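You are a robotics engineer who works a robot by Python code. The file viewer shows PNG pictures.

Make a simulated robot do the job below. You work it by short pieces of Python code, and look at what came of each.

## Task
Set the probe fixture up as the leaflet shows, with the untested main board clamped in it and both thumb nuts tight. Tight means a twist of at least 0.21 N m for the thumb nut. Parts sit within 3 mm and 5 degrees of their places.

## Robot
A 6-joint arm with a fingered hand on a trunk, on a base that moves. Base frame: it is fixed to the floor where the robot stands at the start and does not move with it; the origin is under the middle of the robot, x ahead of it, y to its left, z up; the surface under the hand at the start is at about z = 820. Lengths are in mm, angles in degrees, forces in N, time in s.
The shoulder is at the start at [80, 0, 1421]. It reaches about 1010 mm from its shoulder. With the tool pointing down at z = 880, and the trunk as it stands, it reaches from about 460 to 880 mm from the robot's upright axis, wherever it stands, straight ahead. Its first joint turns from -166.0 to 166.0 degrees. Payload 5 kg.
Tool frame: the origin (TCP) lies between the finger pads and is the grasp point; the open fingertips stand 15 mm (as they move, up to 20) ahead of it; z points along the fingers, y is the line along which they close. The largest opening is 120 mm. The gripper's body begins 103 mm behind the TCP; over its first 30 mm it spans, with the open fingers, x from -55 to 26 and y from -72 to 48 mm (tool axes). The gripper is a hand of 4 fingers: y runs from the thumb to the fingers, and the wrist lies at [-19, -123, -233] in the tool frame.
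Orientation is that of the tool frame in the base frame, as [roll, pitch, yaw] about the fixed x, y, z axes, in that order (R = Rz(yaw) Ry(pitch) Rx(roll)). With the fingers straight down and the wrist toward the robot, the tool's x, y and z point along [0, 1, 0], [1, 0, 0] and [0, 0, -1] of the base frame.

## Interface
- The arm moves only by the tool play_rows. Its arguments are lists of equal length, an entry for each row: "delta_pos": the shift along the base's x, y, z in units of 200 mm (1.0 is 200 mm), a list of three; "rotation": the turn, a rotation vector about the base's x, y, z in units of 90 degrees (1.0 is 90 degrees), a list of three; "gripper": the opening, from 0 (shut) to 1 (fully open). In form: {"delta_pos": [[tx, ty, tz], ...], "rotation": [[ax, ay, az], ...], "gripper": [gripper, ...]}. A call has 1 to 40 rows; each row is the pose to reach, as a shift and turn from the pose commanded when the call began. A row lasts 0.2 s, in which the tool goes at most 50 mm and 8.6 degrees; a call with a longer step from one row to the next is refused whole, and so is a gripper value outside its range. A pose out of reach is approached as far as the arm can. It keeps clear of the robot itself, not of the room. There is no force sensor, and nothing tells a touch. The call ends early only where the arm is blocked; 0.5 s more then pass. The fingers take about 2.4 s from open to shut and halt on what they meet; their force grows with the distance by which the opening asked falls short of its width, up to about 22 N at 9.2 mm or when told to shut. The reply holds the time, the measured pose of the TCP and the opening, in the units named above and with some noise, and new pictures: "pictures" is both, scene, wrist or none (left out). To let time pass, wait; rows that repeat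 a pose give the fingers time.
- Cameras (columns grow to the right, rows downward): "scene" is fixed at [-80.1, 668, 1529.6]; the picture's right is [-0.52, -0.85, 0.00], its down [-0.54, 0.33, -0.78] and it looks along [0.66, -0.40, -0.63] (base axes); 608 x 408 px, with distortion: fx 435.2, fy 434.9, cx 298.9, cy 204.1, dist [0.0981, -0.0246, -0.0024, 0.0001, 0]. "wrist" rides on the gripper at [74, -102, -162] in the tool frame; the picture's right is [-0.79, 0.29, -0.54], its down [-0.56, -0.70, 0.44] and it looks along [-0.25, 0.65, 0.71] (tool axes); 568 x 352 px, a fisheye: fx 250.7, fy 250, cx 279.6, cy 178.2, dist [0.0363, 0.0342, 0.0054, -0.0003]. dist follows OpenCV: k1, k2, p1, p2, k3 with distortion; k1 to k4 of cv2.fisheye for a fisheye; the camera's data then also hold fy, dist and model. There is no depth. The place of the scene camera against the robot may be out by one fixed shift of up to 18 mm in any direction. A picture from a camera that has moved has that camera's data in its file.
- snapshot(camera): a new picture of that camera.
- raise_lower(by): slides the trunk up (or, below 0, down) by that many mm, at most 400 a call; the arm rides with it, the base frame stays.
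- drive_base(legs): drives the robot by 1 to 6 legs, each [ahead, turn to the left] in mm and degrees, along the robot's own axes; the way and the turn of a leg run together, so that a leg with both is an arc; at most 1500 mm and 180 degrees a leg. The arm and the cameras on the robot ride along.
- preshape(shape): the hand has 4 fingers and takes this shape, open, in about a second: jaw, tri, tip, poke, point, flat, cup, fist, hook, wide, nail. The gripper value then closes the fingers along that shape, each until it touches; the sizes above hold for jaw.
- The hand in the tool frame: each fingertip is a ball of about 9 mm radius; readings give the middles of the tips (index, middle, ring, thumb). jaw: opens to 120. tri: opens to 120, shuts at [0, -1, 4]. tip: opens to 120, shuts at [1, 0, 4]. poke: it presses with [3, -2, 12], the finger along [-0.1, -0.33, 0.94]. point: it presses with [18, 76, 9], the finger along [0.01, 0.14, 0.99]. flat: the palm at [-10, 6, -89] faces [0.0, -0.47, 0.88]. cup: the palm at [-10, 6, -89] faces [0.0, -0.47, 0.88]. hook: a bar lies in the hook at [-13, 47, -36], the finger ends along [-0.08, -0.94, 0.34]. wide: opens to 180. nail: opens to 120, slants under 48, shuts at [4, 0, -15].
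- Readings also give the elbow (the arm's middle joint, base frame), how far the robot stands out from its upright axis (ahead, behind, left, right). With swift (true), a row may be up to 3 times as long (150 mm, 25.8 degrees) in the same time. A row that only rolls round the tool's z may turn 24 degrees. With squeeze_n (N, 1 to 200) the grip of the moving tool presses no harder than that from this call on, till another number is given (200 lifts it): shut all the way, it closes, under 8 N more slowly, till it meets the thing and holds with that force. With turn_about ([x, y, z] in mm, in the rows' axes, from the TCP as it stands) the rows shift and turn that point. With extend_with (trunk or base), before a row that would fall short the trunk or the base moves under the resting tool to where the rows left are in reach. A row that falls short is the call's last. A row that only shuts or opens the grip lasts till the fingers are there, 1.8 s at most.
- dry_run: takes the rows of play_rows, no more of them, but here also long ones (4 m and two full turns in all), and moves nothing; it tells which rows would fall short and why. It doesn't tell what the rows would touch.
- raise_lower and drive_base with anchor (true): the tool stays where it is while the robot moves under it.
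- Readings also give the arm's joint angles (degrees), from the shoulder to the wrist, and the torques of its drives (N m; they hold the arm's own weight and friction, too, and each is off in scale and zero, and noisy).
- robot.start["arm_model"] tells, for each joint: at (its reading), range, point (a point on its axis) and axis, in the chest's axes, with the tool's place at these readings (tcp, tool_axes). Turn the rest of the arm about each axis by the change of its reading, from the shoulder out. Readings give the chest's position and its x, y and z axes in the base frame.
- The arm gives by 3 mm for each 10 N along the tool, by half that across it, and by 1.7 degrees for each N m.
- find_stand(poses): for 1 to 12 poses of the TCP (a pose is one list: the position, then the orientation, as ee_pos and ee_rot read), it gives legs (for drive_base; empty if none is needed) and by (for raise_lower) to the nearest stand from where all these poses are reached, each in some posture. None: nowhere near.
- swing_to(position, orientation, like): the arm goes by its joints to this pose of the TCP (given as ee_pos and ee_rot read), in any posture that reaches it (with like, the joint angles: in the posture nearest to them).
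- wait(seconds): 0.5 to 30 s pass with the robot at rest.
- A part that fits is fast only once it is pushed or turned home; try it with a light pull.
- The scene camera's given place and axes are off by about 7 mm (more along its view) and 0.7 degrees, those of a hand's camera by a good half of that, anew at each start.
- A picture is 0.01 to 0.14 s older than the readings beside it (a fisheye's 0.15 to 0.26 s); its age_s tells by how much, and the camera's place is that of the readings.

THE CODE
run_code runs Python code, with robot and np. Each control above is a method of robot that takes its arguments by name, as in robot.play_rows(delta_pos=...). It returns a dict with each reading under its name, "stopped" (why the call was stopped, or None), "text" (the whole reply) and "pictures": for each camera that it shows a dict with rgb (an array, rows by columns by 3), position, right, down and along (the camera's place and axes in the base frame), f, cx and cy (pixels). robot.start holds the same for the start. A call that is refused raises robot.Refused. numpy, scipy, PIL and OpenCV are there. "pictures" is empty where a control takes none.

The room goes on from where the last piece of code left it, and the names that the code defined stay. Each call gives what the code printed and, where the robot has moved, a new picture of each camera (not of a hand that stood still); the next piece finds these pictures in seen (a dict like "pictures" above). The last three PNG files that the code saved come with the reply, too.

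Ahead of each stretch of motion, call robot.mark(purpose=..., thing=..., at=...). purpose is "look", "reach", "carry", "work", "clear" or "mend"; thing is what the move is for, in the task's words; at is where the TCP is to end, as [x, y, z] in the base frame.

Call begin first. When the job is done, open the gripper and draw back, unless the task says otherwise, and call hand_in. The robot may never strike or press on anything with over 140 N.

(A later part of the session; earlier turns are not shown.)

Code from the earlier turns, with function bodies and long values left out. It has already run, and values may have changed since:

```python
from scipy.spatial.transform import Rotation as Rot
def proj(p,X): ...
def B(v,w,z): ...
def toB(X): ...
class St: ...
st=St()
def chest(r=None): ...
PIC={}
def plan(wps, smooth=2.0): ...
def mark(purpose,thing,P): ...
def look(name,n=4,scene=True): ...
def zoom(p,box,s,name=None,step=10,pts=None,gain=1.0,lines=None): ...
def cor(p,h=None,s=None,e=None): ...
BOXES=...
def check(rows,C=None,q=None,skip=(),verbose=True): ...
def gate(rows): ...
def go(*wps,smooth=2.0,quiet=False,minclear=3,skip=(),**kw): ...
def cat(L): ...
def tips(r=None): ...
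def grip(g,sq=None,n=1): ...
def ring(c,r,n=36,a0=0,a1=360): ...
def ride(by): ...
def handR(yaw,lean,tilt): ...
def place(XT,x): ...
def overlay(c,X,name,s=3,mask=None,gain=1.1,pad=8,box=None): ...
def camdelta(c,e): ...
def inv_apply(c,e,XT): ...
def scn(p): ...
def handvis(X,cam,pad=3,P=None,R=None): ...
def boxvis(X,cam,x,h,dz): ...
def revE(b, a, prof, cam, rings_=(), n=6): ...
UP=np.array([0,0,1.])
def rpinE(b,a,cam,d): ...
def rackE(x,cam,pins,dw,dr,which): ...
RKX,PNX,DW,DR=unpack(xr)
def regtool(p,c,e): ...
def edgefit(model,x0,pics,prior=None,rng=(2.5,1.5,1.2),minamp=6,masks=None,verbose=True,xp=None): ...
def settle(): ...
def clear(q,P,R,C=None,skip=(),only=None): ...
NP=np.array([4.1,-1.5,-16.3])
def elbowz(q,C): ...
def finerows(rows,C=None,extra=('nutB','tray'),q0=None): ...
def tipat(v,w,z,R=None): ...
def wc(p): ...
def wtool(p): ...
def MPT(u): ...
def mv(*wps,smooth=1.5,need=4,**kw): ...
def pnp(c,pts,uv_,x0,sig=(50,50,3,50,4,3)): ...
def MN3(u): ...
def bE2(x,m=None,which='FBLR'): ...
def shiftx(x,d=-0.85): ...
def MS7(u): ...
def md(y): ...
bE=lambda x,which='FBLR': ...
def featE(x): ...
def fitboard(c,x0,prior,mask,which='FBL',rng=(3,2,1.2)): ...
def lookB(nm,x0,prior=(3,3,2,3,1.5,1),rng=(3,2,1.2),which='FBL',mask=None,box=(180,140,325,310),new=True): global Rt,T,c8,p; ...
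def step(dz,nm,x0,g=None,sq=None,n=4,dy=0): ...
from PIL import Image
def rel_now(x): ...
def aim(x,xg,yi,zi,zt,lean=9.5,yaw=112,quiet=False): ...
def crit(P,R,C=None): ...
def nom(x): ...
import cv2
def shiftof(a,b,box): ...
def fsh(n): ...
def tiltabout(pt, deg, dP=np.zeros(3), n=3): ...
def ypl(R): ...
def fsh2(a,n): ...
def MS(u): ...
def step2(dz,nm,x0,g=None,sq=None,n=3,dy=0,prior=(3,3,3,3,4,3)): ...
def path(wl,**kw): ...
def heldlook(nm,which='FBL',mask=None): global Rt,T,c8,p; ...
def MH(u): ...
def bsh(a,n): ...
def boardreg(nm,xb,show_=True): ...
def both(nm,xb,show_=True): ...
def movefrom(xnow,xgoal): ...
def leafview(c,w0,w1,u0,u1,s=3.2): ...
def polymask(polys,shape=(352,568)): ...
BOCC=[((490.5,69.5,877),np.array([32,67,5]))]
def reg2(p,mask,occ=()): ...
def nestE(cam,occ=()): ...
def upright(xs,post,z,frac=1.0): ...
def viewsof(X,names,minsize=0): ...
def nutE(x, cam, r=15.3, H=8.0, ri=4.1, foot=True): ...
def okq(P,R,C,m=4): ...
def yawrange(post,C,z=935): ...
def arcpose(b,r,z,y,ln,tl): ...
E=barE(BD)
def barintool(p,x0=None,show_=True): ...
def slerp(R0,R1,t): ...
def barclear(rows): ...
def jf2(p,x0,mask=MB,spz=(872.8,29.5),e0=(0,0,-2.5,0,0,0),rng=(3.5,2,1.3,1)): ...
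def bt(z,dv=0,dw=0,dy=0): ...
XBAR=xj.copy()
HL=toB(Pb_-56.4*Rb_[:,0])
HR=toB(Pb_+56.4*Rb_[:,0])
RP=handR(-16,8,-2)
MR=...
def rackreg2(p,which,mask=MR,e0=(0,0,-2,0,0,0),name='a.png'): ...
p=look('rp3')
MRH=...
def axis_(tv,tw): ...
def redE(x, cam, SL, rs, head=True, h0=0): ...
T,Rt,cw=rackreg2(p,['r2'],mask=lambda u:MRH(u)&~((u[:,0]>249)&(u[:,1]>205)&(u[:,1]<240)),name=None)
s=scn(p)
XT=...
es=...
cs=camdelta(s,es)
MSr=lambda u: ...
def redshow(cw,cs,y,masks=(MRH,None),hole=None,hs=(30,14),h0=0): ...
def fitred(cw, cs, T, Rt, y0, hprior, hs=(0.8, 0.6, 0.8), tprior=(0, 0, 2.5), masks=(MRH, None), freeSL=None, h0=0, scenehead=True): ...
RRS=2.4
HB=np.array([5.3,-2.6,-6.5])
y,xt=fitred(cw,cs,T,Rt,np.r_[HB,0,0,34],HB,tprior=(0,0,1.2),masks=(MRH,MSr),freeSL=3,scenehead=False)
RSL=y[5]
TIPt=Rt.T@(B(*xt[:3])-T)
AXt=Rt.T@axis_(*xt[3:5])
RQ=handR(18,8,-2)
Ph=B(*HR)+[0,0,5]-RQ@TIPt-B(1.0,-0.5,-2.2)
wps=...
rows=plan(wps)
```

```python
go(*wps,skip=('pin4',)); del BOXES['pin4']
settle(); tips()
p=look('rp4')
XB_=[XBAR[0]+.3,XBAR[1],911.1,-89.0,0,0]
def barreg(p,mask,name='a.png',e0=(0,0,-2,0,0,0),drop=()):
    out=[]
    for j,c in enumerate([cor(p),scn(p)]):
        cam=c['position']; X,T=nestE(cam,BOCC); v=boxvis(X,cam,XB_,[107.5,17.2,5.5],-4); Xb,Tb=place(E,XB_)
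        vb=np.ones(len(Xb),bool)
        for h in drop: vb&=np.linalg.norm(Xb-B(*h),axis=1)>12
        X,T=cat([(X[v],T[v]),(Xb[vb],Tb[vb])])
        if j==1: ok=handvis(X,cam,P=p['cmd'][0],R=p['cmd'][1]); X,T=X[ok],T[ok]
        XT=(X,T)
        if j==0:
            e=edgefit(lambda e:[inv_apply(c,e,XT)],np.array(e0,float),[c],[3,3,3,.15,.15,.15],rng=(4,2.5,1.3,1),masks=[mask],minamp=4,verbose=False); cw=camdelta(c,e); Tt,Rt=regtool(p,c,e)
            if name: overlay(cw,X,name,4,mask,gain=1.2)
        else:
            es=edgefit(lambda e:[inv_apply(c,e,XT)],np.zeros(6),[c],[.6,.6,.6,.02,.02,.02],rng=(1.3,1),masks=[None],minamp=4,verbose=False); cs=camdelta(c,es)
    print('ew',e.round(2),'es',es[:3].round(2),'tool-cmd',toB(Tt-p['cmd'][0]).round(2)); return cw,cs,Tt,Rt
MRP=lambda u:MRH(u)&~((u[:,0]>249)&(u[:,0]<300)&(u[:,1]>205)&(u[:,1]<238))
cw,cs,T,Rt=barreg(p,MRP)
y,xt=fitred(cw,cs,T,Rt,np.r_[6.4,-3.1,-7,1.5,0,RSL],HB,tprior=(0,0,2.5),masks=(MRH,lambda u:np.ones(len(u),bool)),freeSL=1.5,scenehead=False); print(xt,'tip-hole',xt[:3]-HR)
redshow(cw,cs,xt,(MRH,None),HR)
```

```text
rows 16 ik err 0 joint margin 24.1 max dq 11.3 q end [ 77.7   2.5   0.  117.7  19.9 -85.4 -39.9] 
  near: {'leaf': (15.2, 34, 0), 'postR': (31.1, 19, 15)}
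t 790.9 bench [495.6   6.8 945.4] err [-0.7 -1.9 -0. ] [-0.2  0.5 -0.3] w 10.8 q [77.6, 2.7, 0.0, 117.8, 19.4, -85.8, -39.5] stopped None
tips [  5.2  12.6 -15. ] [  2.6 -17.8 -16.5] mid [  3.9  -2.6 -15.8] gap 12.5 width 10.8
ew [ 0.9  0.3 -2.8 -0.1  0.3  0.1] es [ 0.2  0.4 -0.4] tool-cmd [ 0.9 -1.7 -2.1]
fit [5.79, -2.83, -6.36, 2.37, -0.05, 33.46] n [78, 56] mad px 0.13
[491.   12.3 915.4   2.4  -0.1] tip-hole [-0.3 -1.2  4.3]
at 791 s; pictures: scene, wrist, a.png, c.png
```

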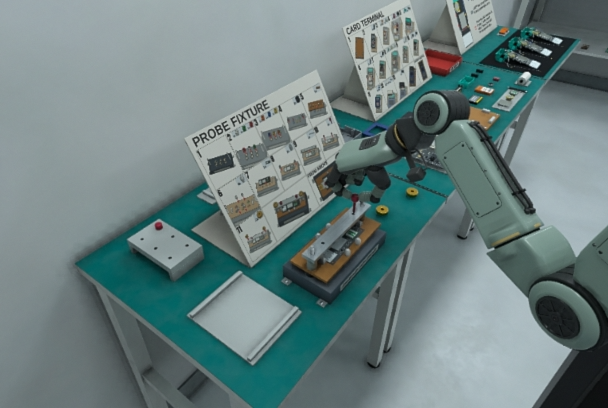

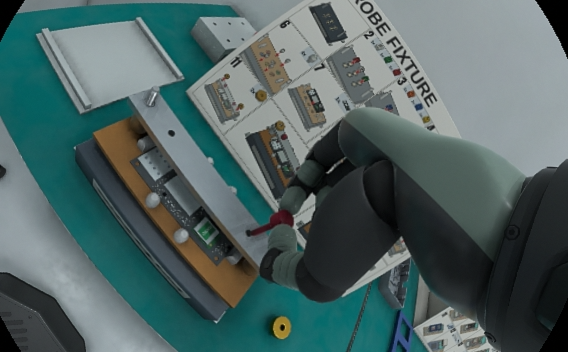

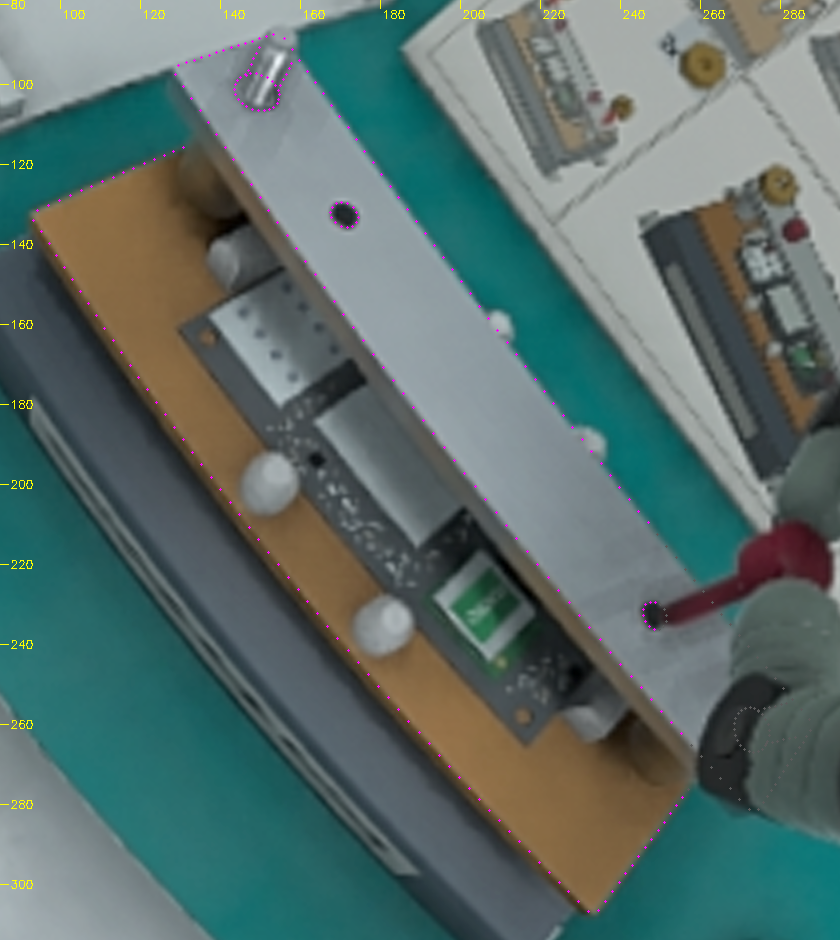

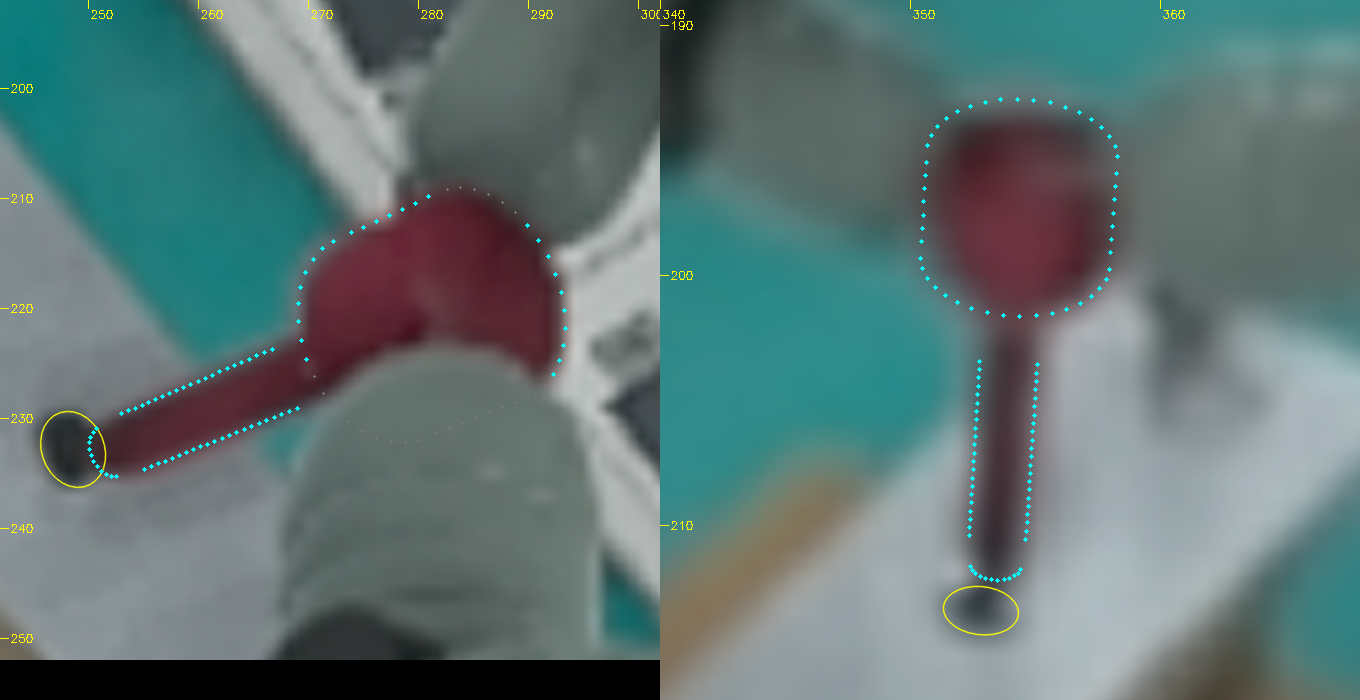

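```python
RSL=33.5
P1,R1=upright(xt,HR,911.1+2.2)
go(dict(P=P1,R=R1,n=2),smooth=1.0,skip=('barF',))
settle()
p=look('rp5')
cw,cs,T,Rt=barreg(p,MRP,name=None,drop=[HR])
y,xt=fitred(cw,cs,T,Rt,np.r_[y[:3],0,0,RSL],y[:3],hs=(.4,.4,.4),tprior=(0,0,2.5),masks=(MRH,None),freeSL=.3,scenehead=True); print(xt,'tip-hole',xt[:3]-HR)
redshow(cw,cs,xt,(MRH,None),HR)
```

```text
rows 3 ik err 0 joint margin 28.6 max dq 1.5 q end [ 78.2   0.8   0.  118.4  21.  -82.3 -41. ] 
  near: {'postR': (30.8, 19, 1)}
t 792.4 bench [495.7   8.7 943.4] err [ 0.2 -1.2 -0.2] [-0.2  0.2  0.3] w 10.8 q [78.1, 1.1, 0.0, 118.3, 20.8, -82.7, -41.1] stopped None
ew [ 1.1  1.7 -2.6 -0.1  0.1  0.1] es [ 0.1  0.4 -0.2] tool-cmd [ 1.4 -1.4 -2.2]
fit [5.72, -2.77, -6.05, 0.03, -0.2, 33.82] n [74, 102] mad px 0.13
[491.8  13.9 912.4   0.   -0.2] tip-hole [0.4 0.3 1.3]
at 793 s; pictures: scene, wrist, c.png
```

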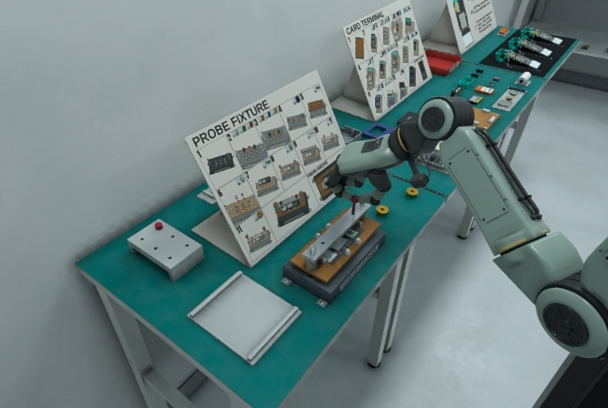

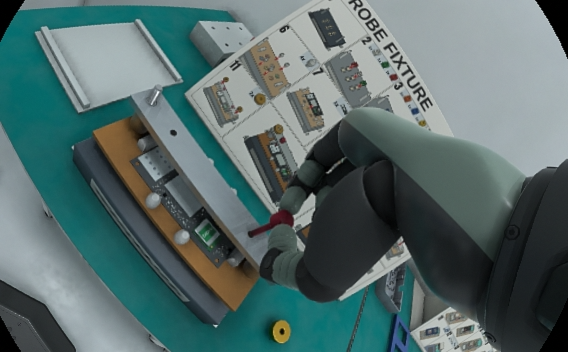

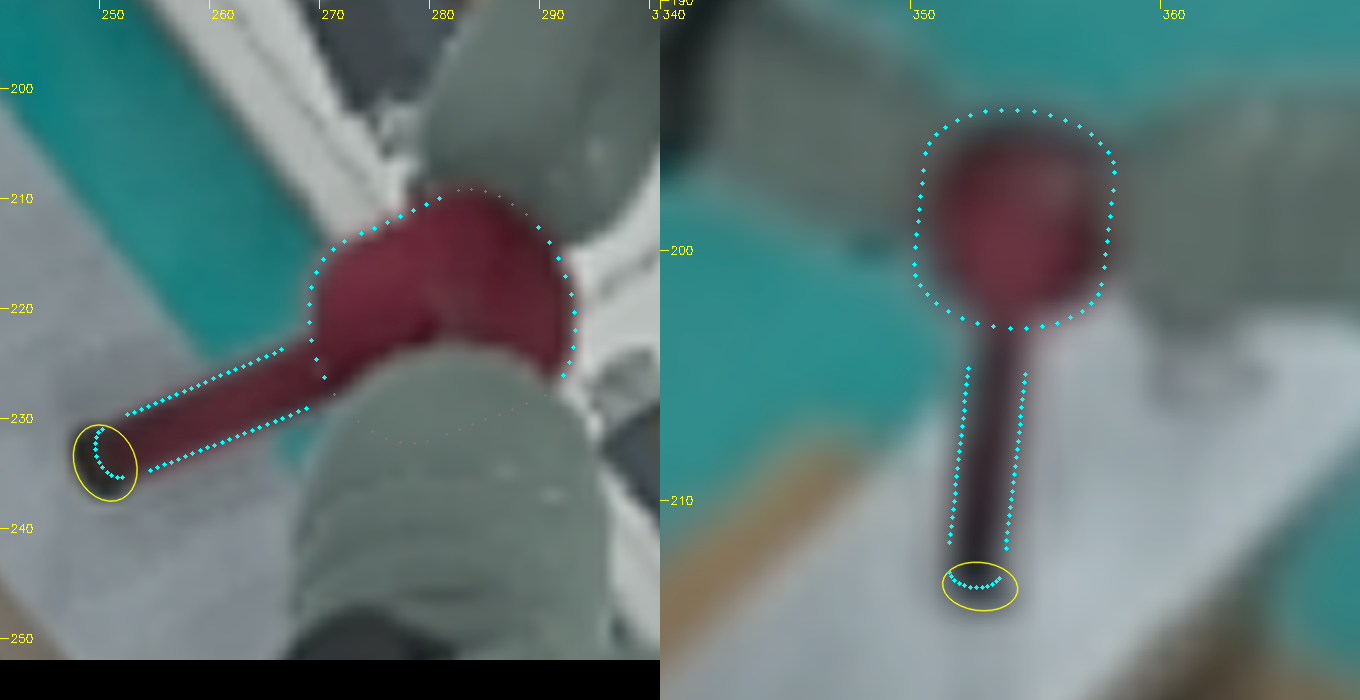

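```python
go(dict(P=st.P+B(-0.4,-0.3,-1),n=1),dict(P=st.P+B(-0.4,-0.3,-9),v=3.5),smooth=1.0,skip=('barF',))
settle()
p=look('rp6')
cw,cs,T,Rt=barreg(p,MRP,name=None,drop=[HR])
y,xt=fitred(cw,cs,T,Rt,np.r_[y[:3],0,0,RSL],y[:3],hs=(.6,.6,.8),tprior=(0,0,3),masks=(MRH,None),freeSL=.05,scenehead=True,h0=10); print(xt,'tip-hole',xt[:3]-HR)
redshow(cw,cs,xt,(MRH,None),HR,h0=10)
```

```text
rows 5 ik err 0 joint margin 28.6 max dq 0.5 q end [ 78.2   0.2   0.  117.4  21.1 -80.9 -41.6] 
  near: {'postR': (26.2, 19, 4)}
t 794.0 bench [494.7   8.9 935.4] err [-0.4 -0.8  0.8] [-0.2  0.2  0.3] w 10.8 q [78.2, 0.5, 0.0, 117.4, 20.9, -81.4, -41.7] stopped None
ew [ 1.6  0.7 -0.7 -0.1  0.2  0. ] es [ 0.2  0.3 -0.4] tool-cmd [ 1.  -1.2 -2.2]
fit [5.71, -2.85, -6.0, -0.8, -0.34, 33.5] n [69, 93] mad px 0.15
[491.4  13.8 903.8  -0.8  -0.3] tip-hole [ 0.1  0.2 -7.3]
at 795 s; pictures: scene, wrist, c.png
```

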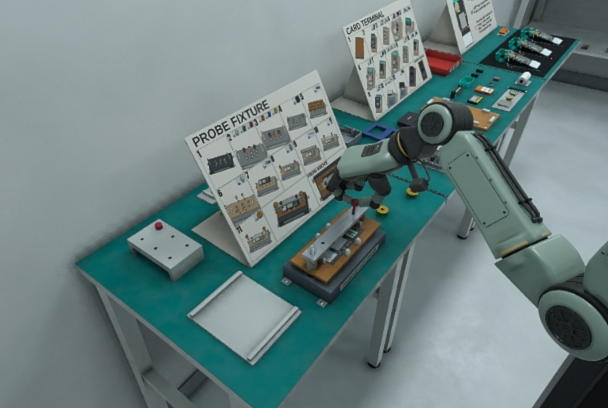

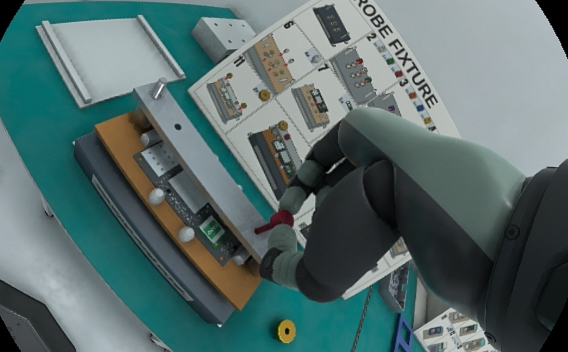

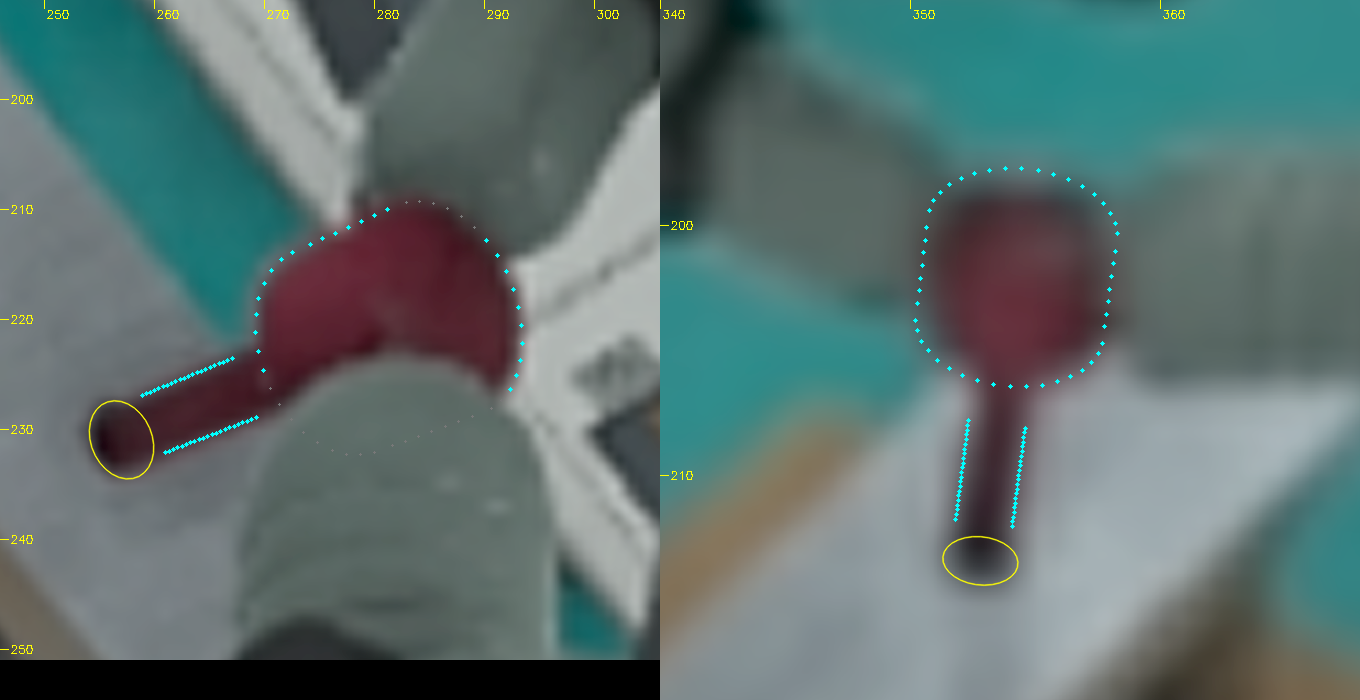

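```python
go(dict(P=st.P+B(0.1,0,-20),v=7),dict(P=st.P+B(0.1,0,-26.3),v=3),smooth=1.0,skip=('barF',))
settle(); tips()
p=look('rp7')
cw,cs,T,Rt=barreg(p,MRP,name=None,drop=[HR])
def headfit(cw,cs,x0,masks=(MRH,None)):
    md=lambda x,c:revE(B(*x[:3]),UP,[(0,DR[0]),(DR[1],DR[0])],c['position'],[(0,DR[0],-85,85,18),(DR[1],DR[0],95,265,18)],n=7)
    x=edgefit(lambda x:[md(x,cw),md(x,cs)],x0,[cw,cs],[.5,.5,3],rng=(2,1.3,1),masks=list(masks),minamp=4); ims=[]
    for c,h,m in zip((cw,cs),(24,12),masks):
        U=proj(c,md(x,c)[0]); u=U.mean(0).round(); s_=700//(2*h); im=zoom(c,(u[0]-h,u[1]-h,u[0]+h,u[1]+h),s_,gain=1.4)
        for q_ in U: cv2.circle(im,(int((q_[0]-u[0]+h)*s_),int((q_[1]-u[1]+h)*s_)),2,(0,255,255),-1)
        ims.append(np.pad(im,((0,700-im.shape[0]),(0,0),(0,0))))
    Image.fromarray(np.hstack(ims)).save('c.png'); return x
xh=headfit(cw,cs,HR); print('in tool',Rt.T@(B(*xh)-T))
```

```text
rows 6 ik err 0 joint margin 30.0 max dq 1.1 q end [ 78.2  -1.    0.  114.1  21.4 -76.7 -43.3] 
  near: {'postR': (22.8, 19, 2), 'stopR': (27.3, 19, 5), 'wpBR': (33.7, 20, 5), 'board': (29.9, 19, 5), 'spR': (19.0, 19, 5)}
t 796.0 bench [495.7  10.  908.1] err [ 0.6  0.3 -0.2] [-0.2  0.2  0.3] w 10.8 q [78.1, -0.7, 0.0, 114.0, 21.2, -77.1, -43.3] stopped None
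tips [  5.2  12.6 -15. ] [  2.6 -17.8 -16.5] mid [  3.9  -2.6 -15.8] gap 12.5 width 10.8
ew [ 0.1  2.1 -1.   0.1  0.2 -0. ] es [ 0.2  0.4 -0.3] tool-cmd [ 1.3 -1.2 -2.5]
fit [491.38, 13.48, 910.53] n [23, 46] mad px 0.13
in tool [ 5.6 -2.8 -5.9]
at 797 s; pictures: scene, wrist, c.png
```

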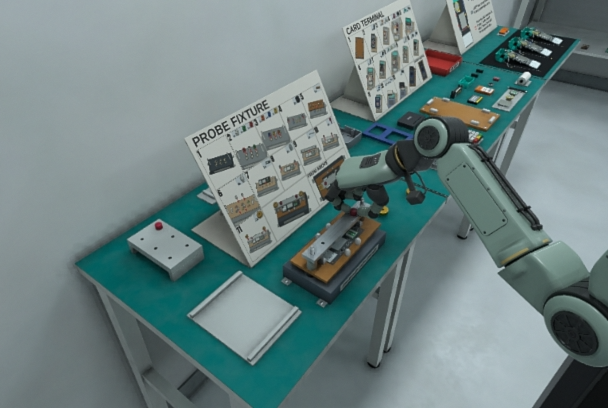

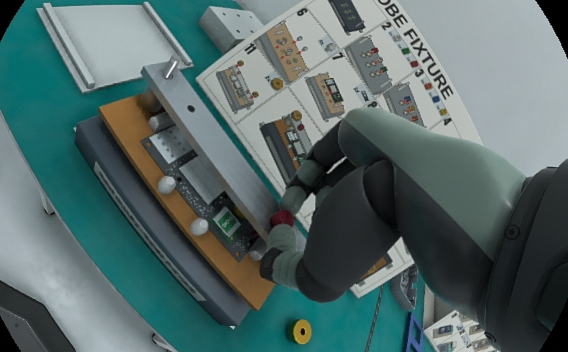

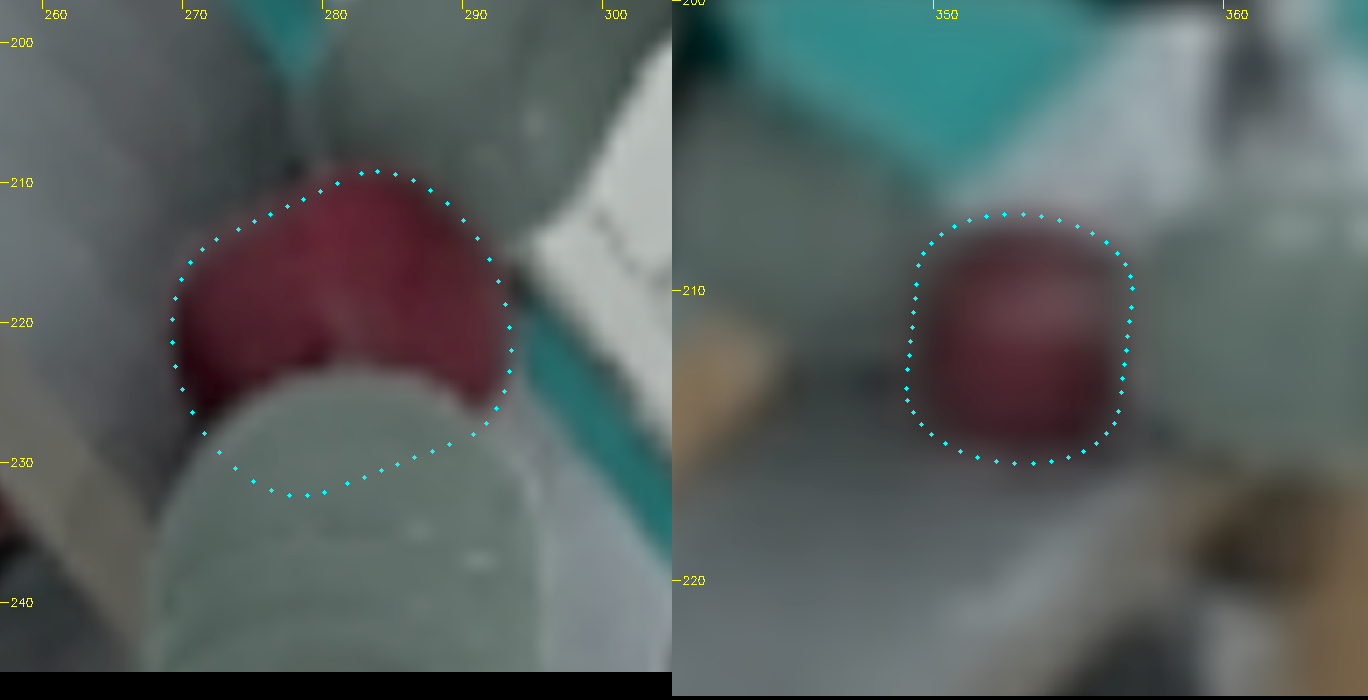

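```python
mark('clear','red pressure pin',st.P+B(0,0,45))
grip(0.22)
BOXES['rpR']=([483,5,911],[500,22,922])
RP2=handR(-14,1,-2); Pg=B(*PNX[5],858.8+10.2)-RP2@NP-B(1.0,-2,-2.4)
Ptop=Pg+B(0,0,20+78)
wps=[dict(P=st.P+B(0,0,25),v=18),dict(P=st.P+B(8,40,62),v=35),dict(P=B(590,265,975),R=slerp(st.R,RP2,0.7),g=0.21),dict(P=B(745,300,965),R=RP2),dict(P=Ptop,v=30)]
rows=plan(wps); check(rows,skip=('barF','rpR')); gate(rows)
C=chest(); C[2,3]-=78
for dz in (0,20,40,60,78,98):
    Cz=chest(); Cz[2,3]-=min(dz,78); P=Ptop-B(0,0,dz); q=[q for q in okq(P,RP2,Cz) if q[5]<0]; print(dz,q, {k:v for k,v in clear(q[0],P,RP2,Cz).items() if v[0]<25} if q else None)
```

```text
t 798.0 bench [495.6  10.  908.3] err [0.5 0.4 0. ] [-0.2  0.2  0.3] w 27.2 q [78.1, -0.7, 0.0, 114.0, 21.2, -77.1, -43.3] stopped None
rows 18 ik err 0 joint margin 24.8 max dq 10.6 q end [ 40.9  53.4   0.   35.  -21.4 -54.8  33.8] 
  near: {'leaf': (17.9, 36, 16), 'postR': (22.8, 19, 0), 'stopR': (31.5, 19, 0), 'board': (34.1, 19, 0), 'spR': (21.8, 19, 0)}
0 [array([ 40.9,  53.4,   0. ,  35. , -21.4, -54.8,  33.8])] {'leaf': (18.8, 36)}
20 [array([ 40.9,  53.4,   0. ,  35. , -21.4, -54.8,  33.8])] {'leaf': (21.4, 37)}
40 [array([ 40.9,  53.4,   0. ,  35. , -21.4, -54.8,  33.8])] {'leaf': (21.5, 37)}
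60 [array([ 40.9,  53.4,   0. ,  35. , -21.4, -54.8,  33.8])] {'leaf': (23.0, 37)}
78 [array([ 40.9,  53.4,   0. ,  35. , -21.4, -54.8,  33.8])] {'leaf': (23.5, 38), 'rack': (19.4, 19), 'pin5': (11.6, 19)}
98 [array([ 40.9,  54.9,   0. ,  28.5, -22.8, -50.2,  36.1])] {'leaf': (23.4, 38), 'rack': (-0.6, 19), 'pin5': (4.0, 19)}
at 798 s; pictures: scene, wrist
```

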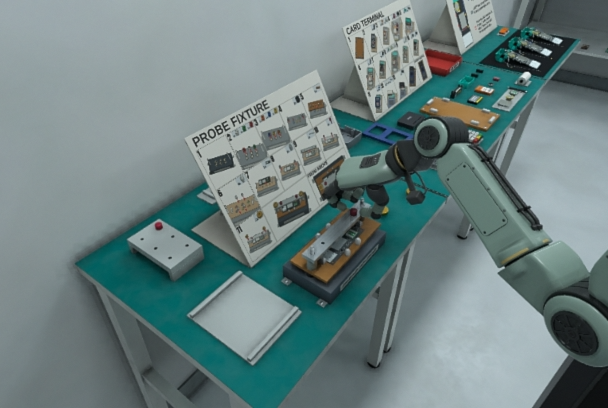

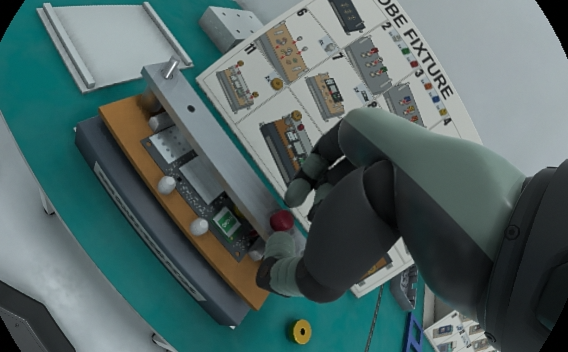

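```python
mark('reach','red pressure pin',Pg)
go(*wps,skip=('barF','rpR'))
ride(-78)
settle(); tips()
p=look('rq1')
T,Rt,cw=rackreg2(p,['r2'])
xp=edgefit(lambda x:[rpinE(B(x[0],x[1],858.8),UP,cw['position'],DR)],PNX[5],[cw],[2,2],rng=(1.5,1),masks=[MR])
print('pinch centre over pin',toB(T+Rt@NP)-[*xp,858.8])
```

```text
rows 18 ik err 0 joint margin 24.8 max dq 10.6 q end [ 40.9  53.4   0.   35.  -21.4 -54.8  33.8] 
  near: {'leaf': (17.9, 36, 16), 'postR': (22.8, 19, 0), 'stopR': (31.5, 19, 0), 'board': (34.1, 19, 0), 'spR': (21.8, 19, 0)}
t 802.0 bench [830.4 266.5 952.6] err [-0.8 -1.  -0.6] [-0.   0.3  0.3] w 26.4 q [40.9, 53.6, 0.0, 35.0, -21.2, -55.2, 33.3] stopped None
t 803.5 bench [829.6 267.1 875.3] err [-1.7 -0.4  0.1] [-0.1  0.2  0.3] w 26.4 q [41.0, 53.6, 0.0, 34.6, -21.3, -54.8, 33.4] stopped None
chest z 1363.7
tips [  3.9  22.2 -14.9] [  2.9 -23.7 -17.3] mid [  3.4  -0.8 -16.1] gap 28.0 width 26.4
fit [-0.27, 0.57, -1.7, -0.01, -0.01, 0.01] n [140] mad px 0.18
tcp registered [832.1 266.5 873.5] minus cmd [ 0.9 -1.1 -1.8]
fit [830.96, 270.13] n [22] mad px 0.09
pinch centre over pin [ 0.2  1.1 30.8]
at 804 s; pictures: scene, wrist, a.png
```

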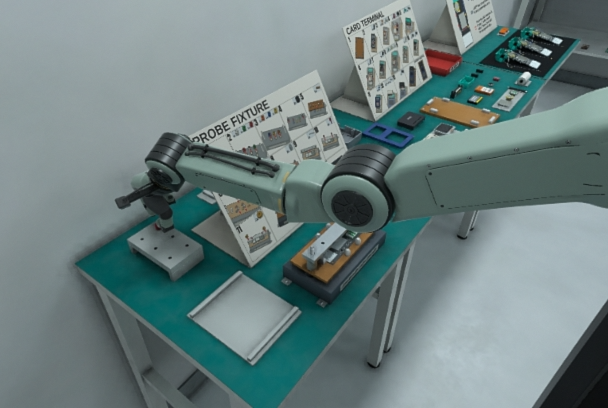

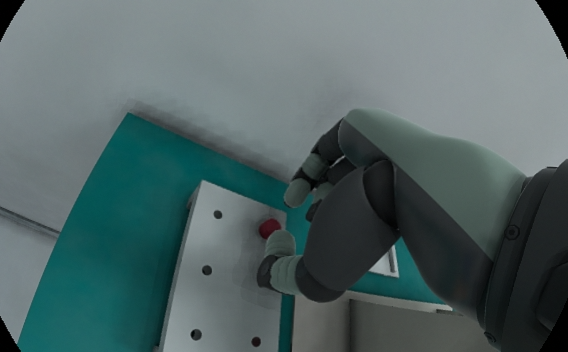

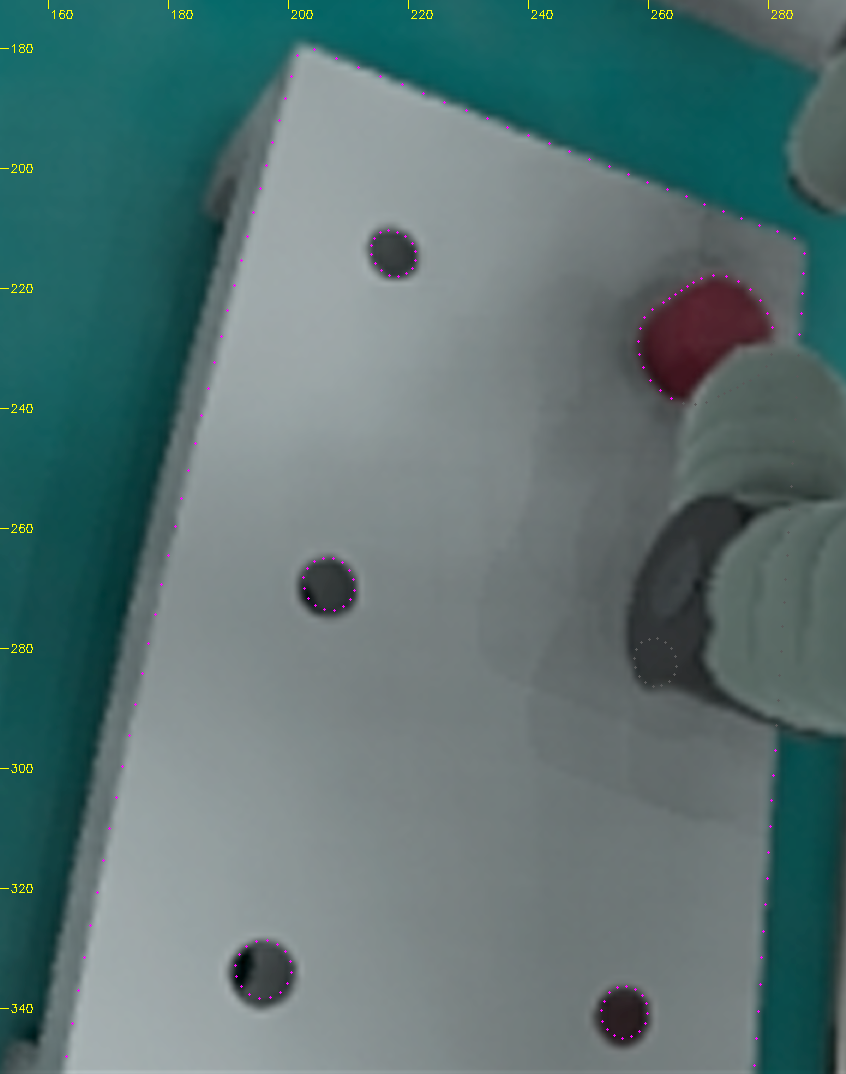

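```python
NP2=np.array([4.0,-2.2,-16.3])
d=B(*xp,858.8+10.0)-(T+Rt@NP2)
go(dict(P=st.P+d,g=0.21,v=8),skip=('rack','pin5'),smooth=1.5)
grip(0,sq=5); tips()
p=look('rq2'); im1=zoom(p,(235,190,315,270),8,gain=1.4)
assert 8<st.r['gripper_width']<15
mark('carry','red pressure pin',B(*HL)+[0,0,10]-RP2@NP)
go(dict(P=st.P+B(0,0,42),v=8),skip=('rack','pin5'),smooth=1.5); tips()
p=look('rq3'); 
Image.fromarray(np.hstack([im1,zoom(p,(235,190,315,270),8,gain=1.4)])).save('a.png')
```

```text
rows 5 ik err 0 joint margin 25.1 max dq 2.2 q end [ 41.   55.5   0.   27.1 -23.  -49.4  36.5] 
  near: {'leaf': (22.2, 38, 4)}
t 805.5 bench [832.2 265.8 854.5] err [ 0.5 -0.6  0.1] [-0.1  0.2  0.3] w 26.4 q [41.1, 55.3, 0.0, 27.6, -22.8, -49.8, 35.9] stopped None
t 807.0 bench [832.2 265.7 854.1] err [ 0.4 -0.6 -0.3] [-0.1  0.2  0.3] w 11.9 q [41.1, 55.3, 0.0, 27.4, -22.8, -49.7, 35.9] stopped None
tips [  5.3  13.5 -14.3] [  2.4 -18.4 -17.2] mid [  3.8  -2.4 -15.8] gap 14.2 width 11.9
rows 7 ik err 0 joint margin 26.3 max dq 2.5 q end [ 41.   53.    0.   39.5 -20.4 -58.6  32. ] 
  near: {'leaf': (21.6, 37, 6)}
t 809.0 bench [832.1 265.6 896.1] err [ 0.4 -0.7 -0.3] [-0.1  0.2  0.3] w 10.1 q [41.1, 53.0, 0.0, 39.5, -20.3, -58.7, 31.6] stopped None
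tips [  5.1  13.3 -14. ] [  2.4 -18.4 -17.2] mid [  3.8  -2.5 -15.6] gap 14.0 width 10.1
at 809 s; pictures: scene, wrist, a.png
```

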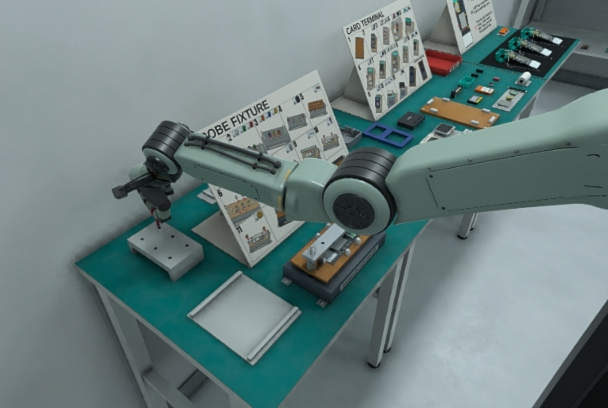

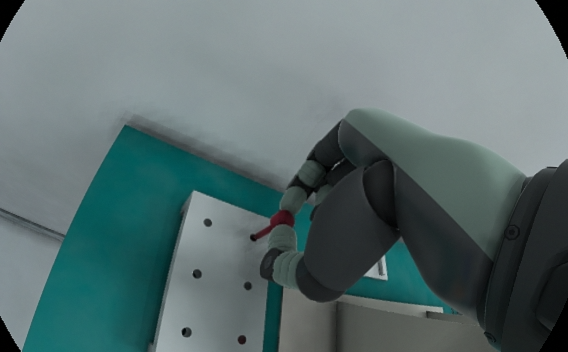

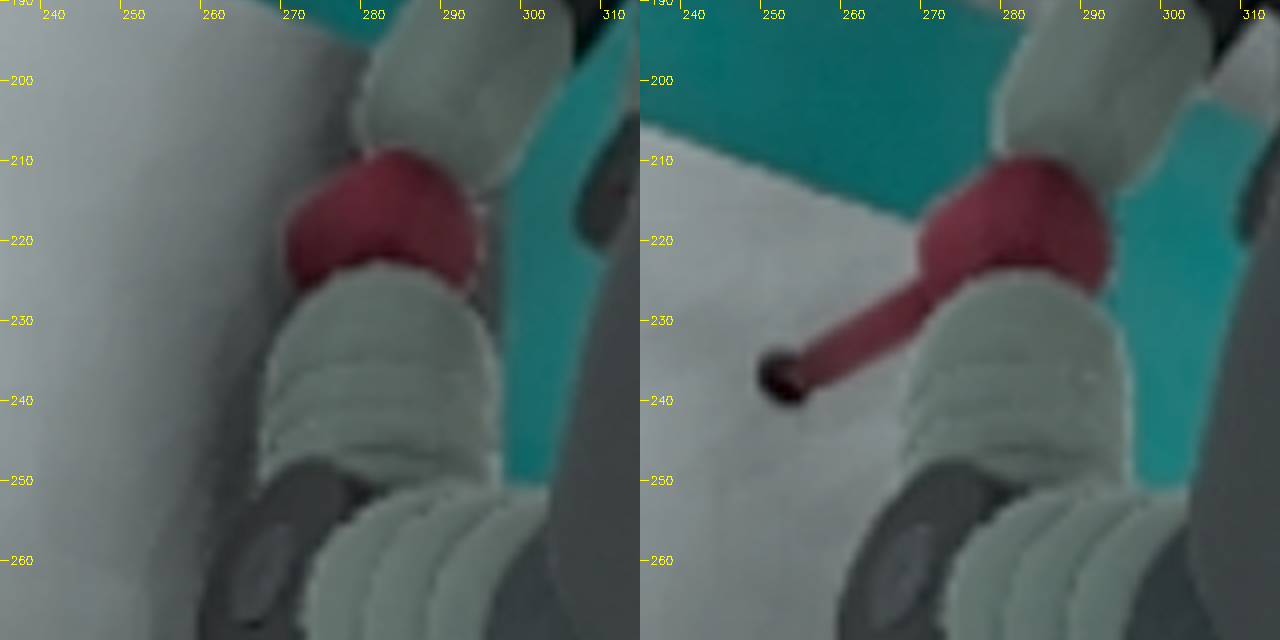

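```python
T,Rt,cw=rackreg2(p,[],mask=lambda u:MRH(u)&~((u[:,0]>249)&(u[:,1]>205)&(u[:,1]<243)),name=None)
MRH2=lambda u:MRH(u)&(u[:,0]>256)
HB=np.array([5.0,-2.5,-6.0])
y,xt=fitred(cw,None,T,Rt,np.r_[HB,0,0,33.7],HB,hs=(.6,.4,.5),tprior=(0,0,2),masks=(MRH2,)); print(xt)
redshow(cw,cw,xt,(MRH2,MRH2),[*PNX[5],858.8])
TIPt=Rt.T@(B(*xt[:3])-T); AXt=Rt.T@axis_(*xt[3:5]); print(TIPt,AXt)
RQ=handR(14,1,-2); RQ=Rot.from_rotvec(np.cross(RQ@AXt,[0,0,1])).as_matrix()@RQ; print(ypl(RQ))
Ph=B(*HL)+[0,0,4]-RQ@TIPt-B(1.5,-1.2,-2.3)
wps=[dict(P=st.P+B(-20,20,22),v=25),dict(P=B(720,305,940)),dict(P=B(600,265,970),R=slerp(st.R,RQ,0.4)),dict(P=B(505,150,982),R=slerp(st.R,RQ,0.95)),dict(P=Ph+B(1,2,20),R=RQ,v=25),dict(P=Ph,v=12)]
rows=plan(wps); check(rows,skip=('pin5',)); print([ (toB(P+R@TIPt).round().tolist()) for P,R,g in rows])
check(plan([dict(P=Ph-B(0,0,38),R=RQ,n=1,v=1000,w=1000)],smooth=0.05)[-1:],skip=('pin5',))
```

```text
fit [-0.99, 0.75, -0.9, -0.02, -0.04, -0.07] n [119] mad px 0.11
tcp registered [831.8 265.5 895. ] minus cmd [ 0.1 -0.8 -1.4]
fit [4.82, -2.77, -5.98, 1.95, -0.82, 33.7] n [63] mad px 0.24
[828.9 271.5 867.1   2.   -0.8]
[ 5.7 -5.1 27.6] [-0.   0.1 -1. ]
[14.   1.6 -4. ]
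rows 16 ik err 0 joint margin 14.9 max dq 11.7 q end [ 62.8   3.8   0.  130.5  13.7 -95.1 -17.3] 
  near: {'leaf': (24.0, 37, 0), 'postL': (33.9, 20, 15)}
[[826.0, 276.0, 872.0], [815.0, 285.0, 882.0], [788.0, 296.0, 895.0], [752.0, 304.0, 904.0], [715.0, 306.0, 913.0], [675.0, 297.0, 923.0], [638.0, 285.0, 932.0], [604.0, 268.0, 940.0], [575.0, 244.0, 945.0], [549.0, 213.0, 948.0], [523.0, 181.0, 951.0], [503.0, 154.0, 949.0], [492.0, 136.0, 940.0], [489.0, 129.0, 928.0], [488.0, 128.0, 920.0], [488.0, 128.0, 917.0]]
rows 1 ik err 0 joint margin 20.2 max dq 0 q end [ 62.8   0.4   0.  126.8  13.6 -88.2 -19. ] 
  near: {'postL': (22.3, 20, 0), 'stopL': (28.4, 19, 0), 'wpFL': (33.9, 21, 0), 'board': (29.8, 19, 0), 'spL': (20.8, 20, 0), 'barF': (0.6, 19, 0)}
at 809 s; pictures: c.png
```

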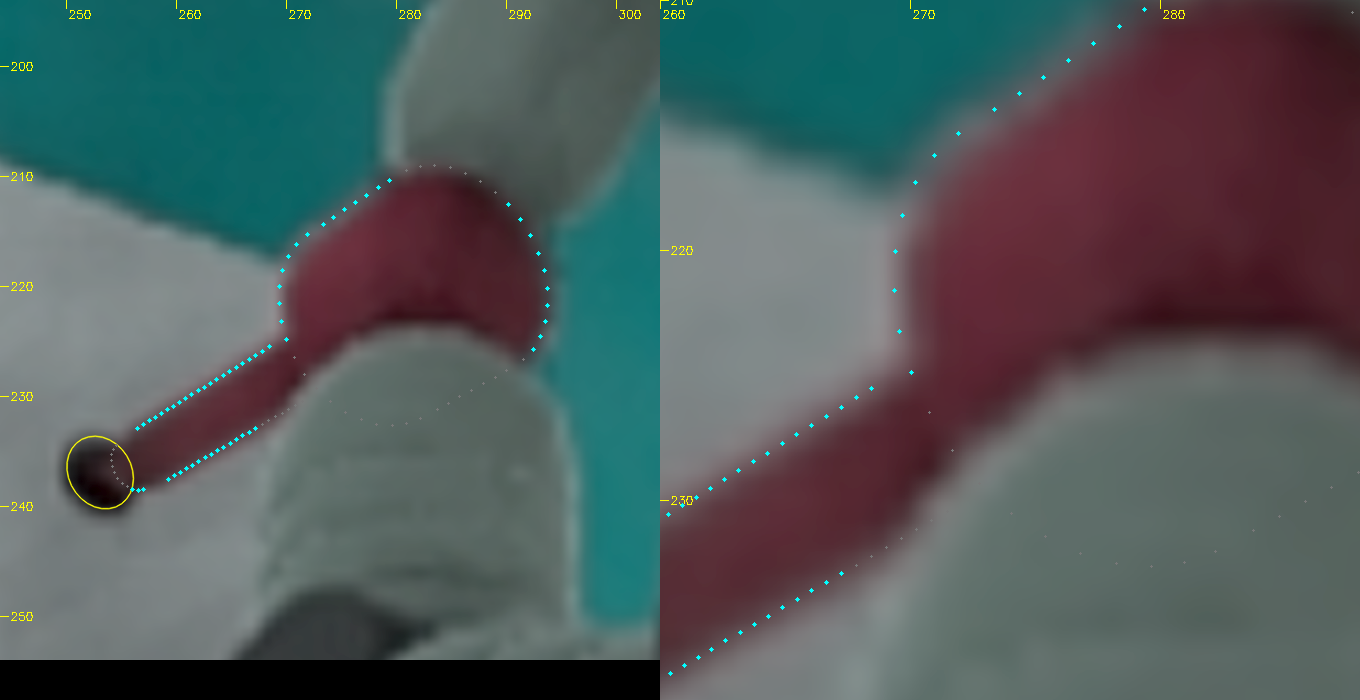

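```python
go(*wps,skip=('pin5',)); del BOXES['pin5']
settle(); tips()
p=look('rq4')
MRP=lambda u:MRH(u)&~((u[:,0]>252)&(u[:,0]<300)&(u[:,1]>205)&(u[:,1]<243))
cw,cs,T,Rt=barreg(p,MRP,drop=[HR])
y,xt=fitred(cw,cs,T,Rt,np.r_[y[:3],0,0,33.7],HB,tprior=(0,0,2.5),masks=(MRH,None),freeSL=.3,scenehead=True); print(xt,'tip-hole',xt[:3]-HL)
redshow(cw,cs,xt,(MRH,None),HL)
```

```text
rows 16 ik err 0 joint margin 14.9 max dq 11.7 q end [ 62.8   3.8   0.  130.5  13.7 -95.1 -17.3] 
  near: {'leaf': (24.0, 37, 0), 'postL': (33.9, 20, 15)}
t 812.5 bench [492.5 123.6 944.1] err [ 0.3  0.1 -1.4] [0.  0.1 0.1] w 9.3 q [63.0, 3.7, 0.0, 130.4, 13.9, -95.0, -17.4] stopped None
tips [  5.1  13.3 -14. ] [  2.7 -17.6 -15.9] mid [  3.9  -2.2 -14.9] gap 13.1 width 9.3
ew [-1.   1.4 -1.8 -0.   0.2  0.1] es [ 0.1  0.5 -0.3] tool-cmd [ 0.5 -0.8 -2.8]
fit [4.24, -2.46, -4.61, 2.87, -2.37, 34.28] n [72, 104] mad px 0.13
[487.2 127.7 912.8   2.9  -2.4] tip-hole [-2.2  1.3  1.7]
at 813 s; pictures: scene, wrist, a.png, c.png
```

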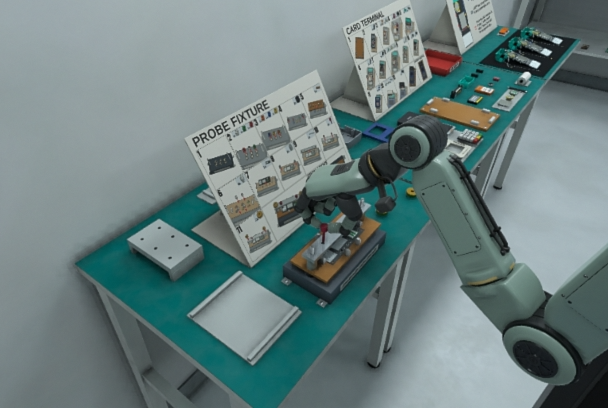

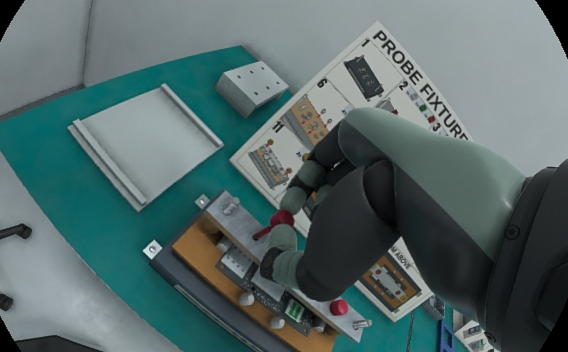

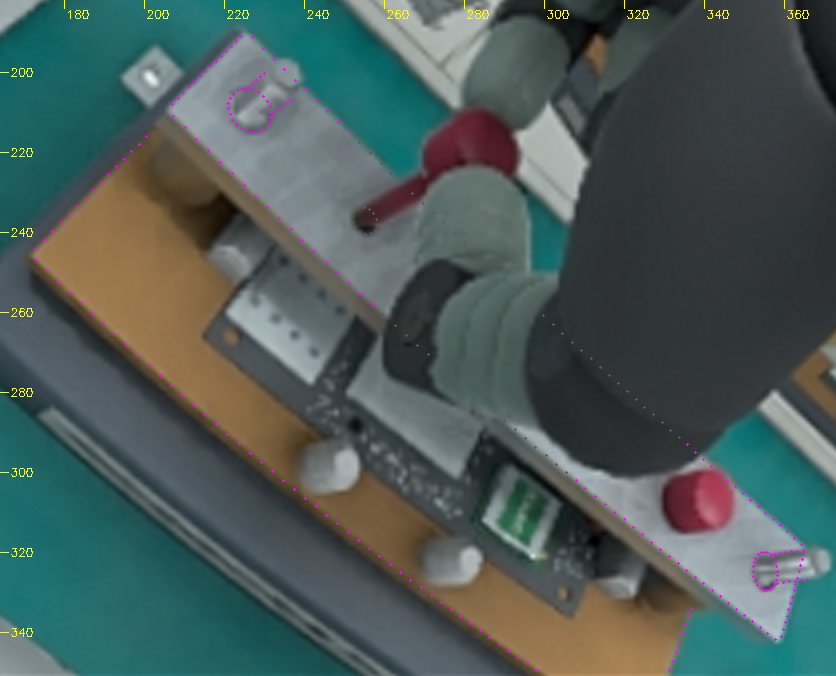

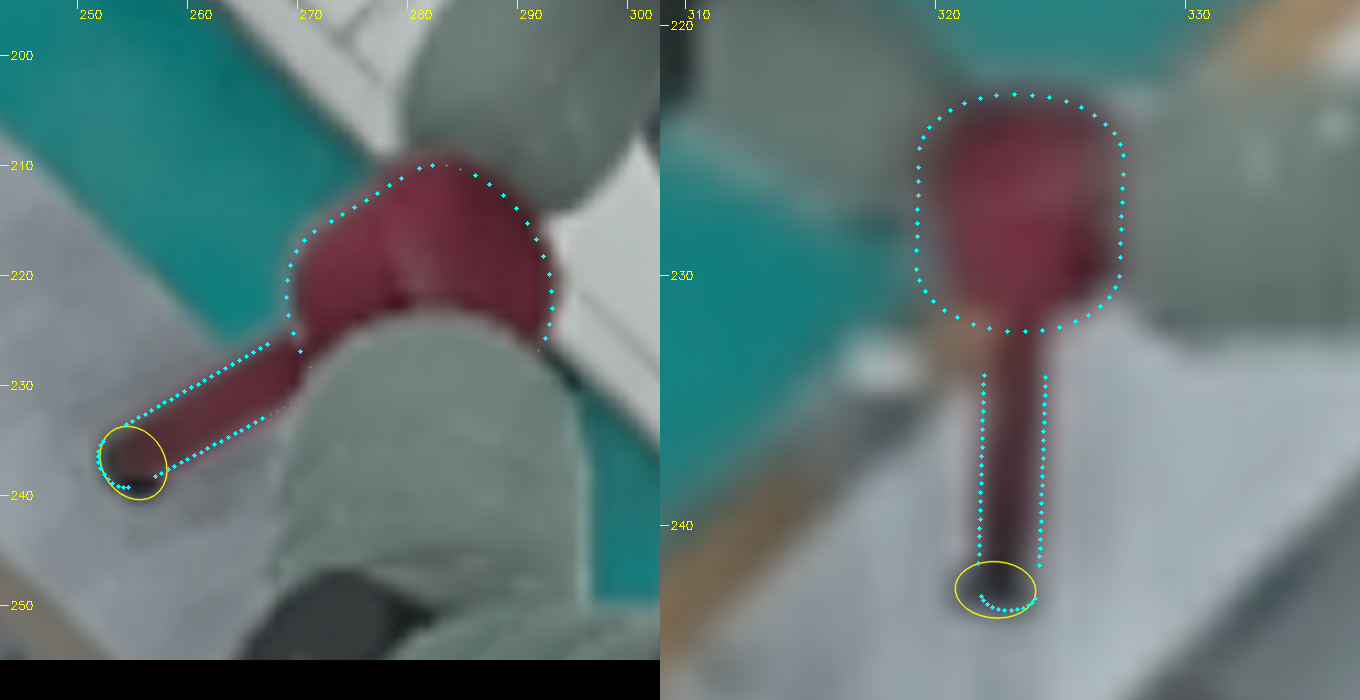

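```python
y,xt=fitred(cw,cs,T,Rt,np.r_[4.8,-2.7,-5.8,0,0,33.7],HB,hs=(.6,.4,.5),tprior=(0,0,2.5),masks=(MRH,None),freeSL=.01,scenehead=True,h0=4); print(xt,'tip-hole',xt[:3]-HL)
redshow(cw,cs,xt,(MRH,None),HL)
def redness(c): 
    a=c['rgb'].astype(float); r=np.clip((a[...,0]-a[...,1])*4+40,0,255).astype(np.uint8); return dict(c,rgb=np.dstack([r]*3))
ims=[]
for k in ('rp3','rp4','rp5','rq3','rq4'):
    ims.append(np.vstack([zoom(PIC[k],(243,222,268,247),11,gain=1.6,step=5),zoom(redness(PIC[k]),(243,222,268,247),11,step=5)]))
Image.fromarray(np.hstack(ims)).save('a.png')
```

```text
fit [4.54, -2.81, -5.55, 0.98, -1.49, 33.7] n [60, 93] mad px 0.12
[487.8 127.3 914.2   1.   -1.5] tip-hole [-1.5  1.   3.1]
at 813 s; pictures: c.png, a.png
```

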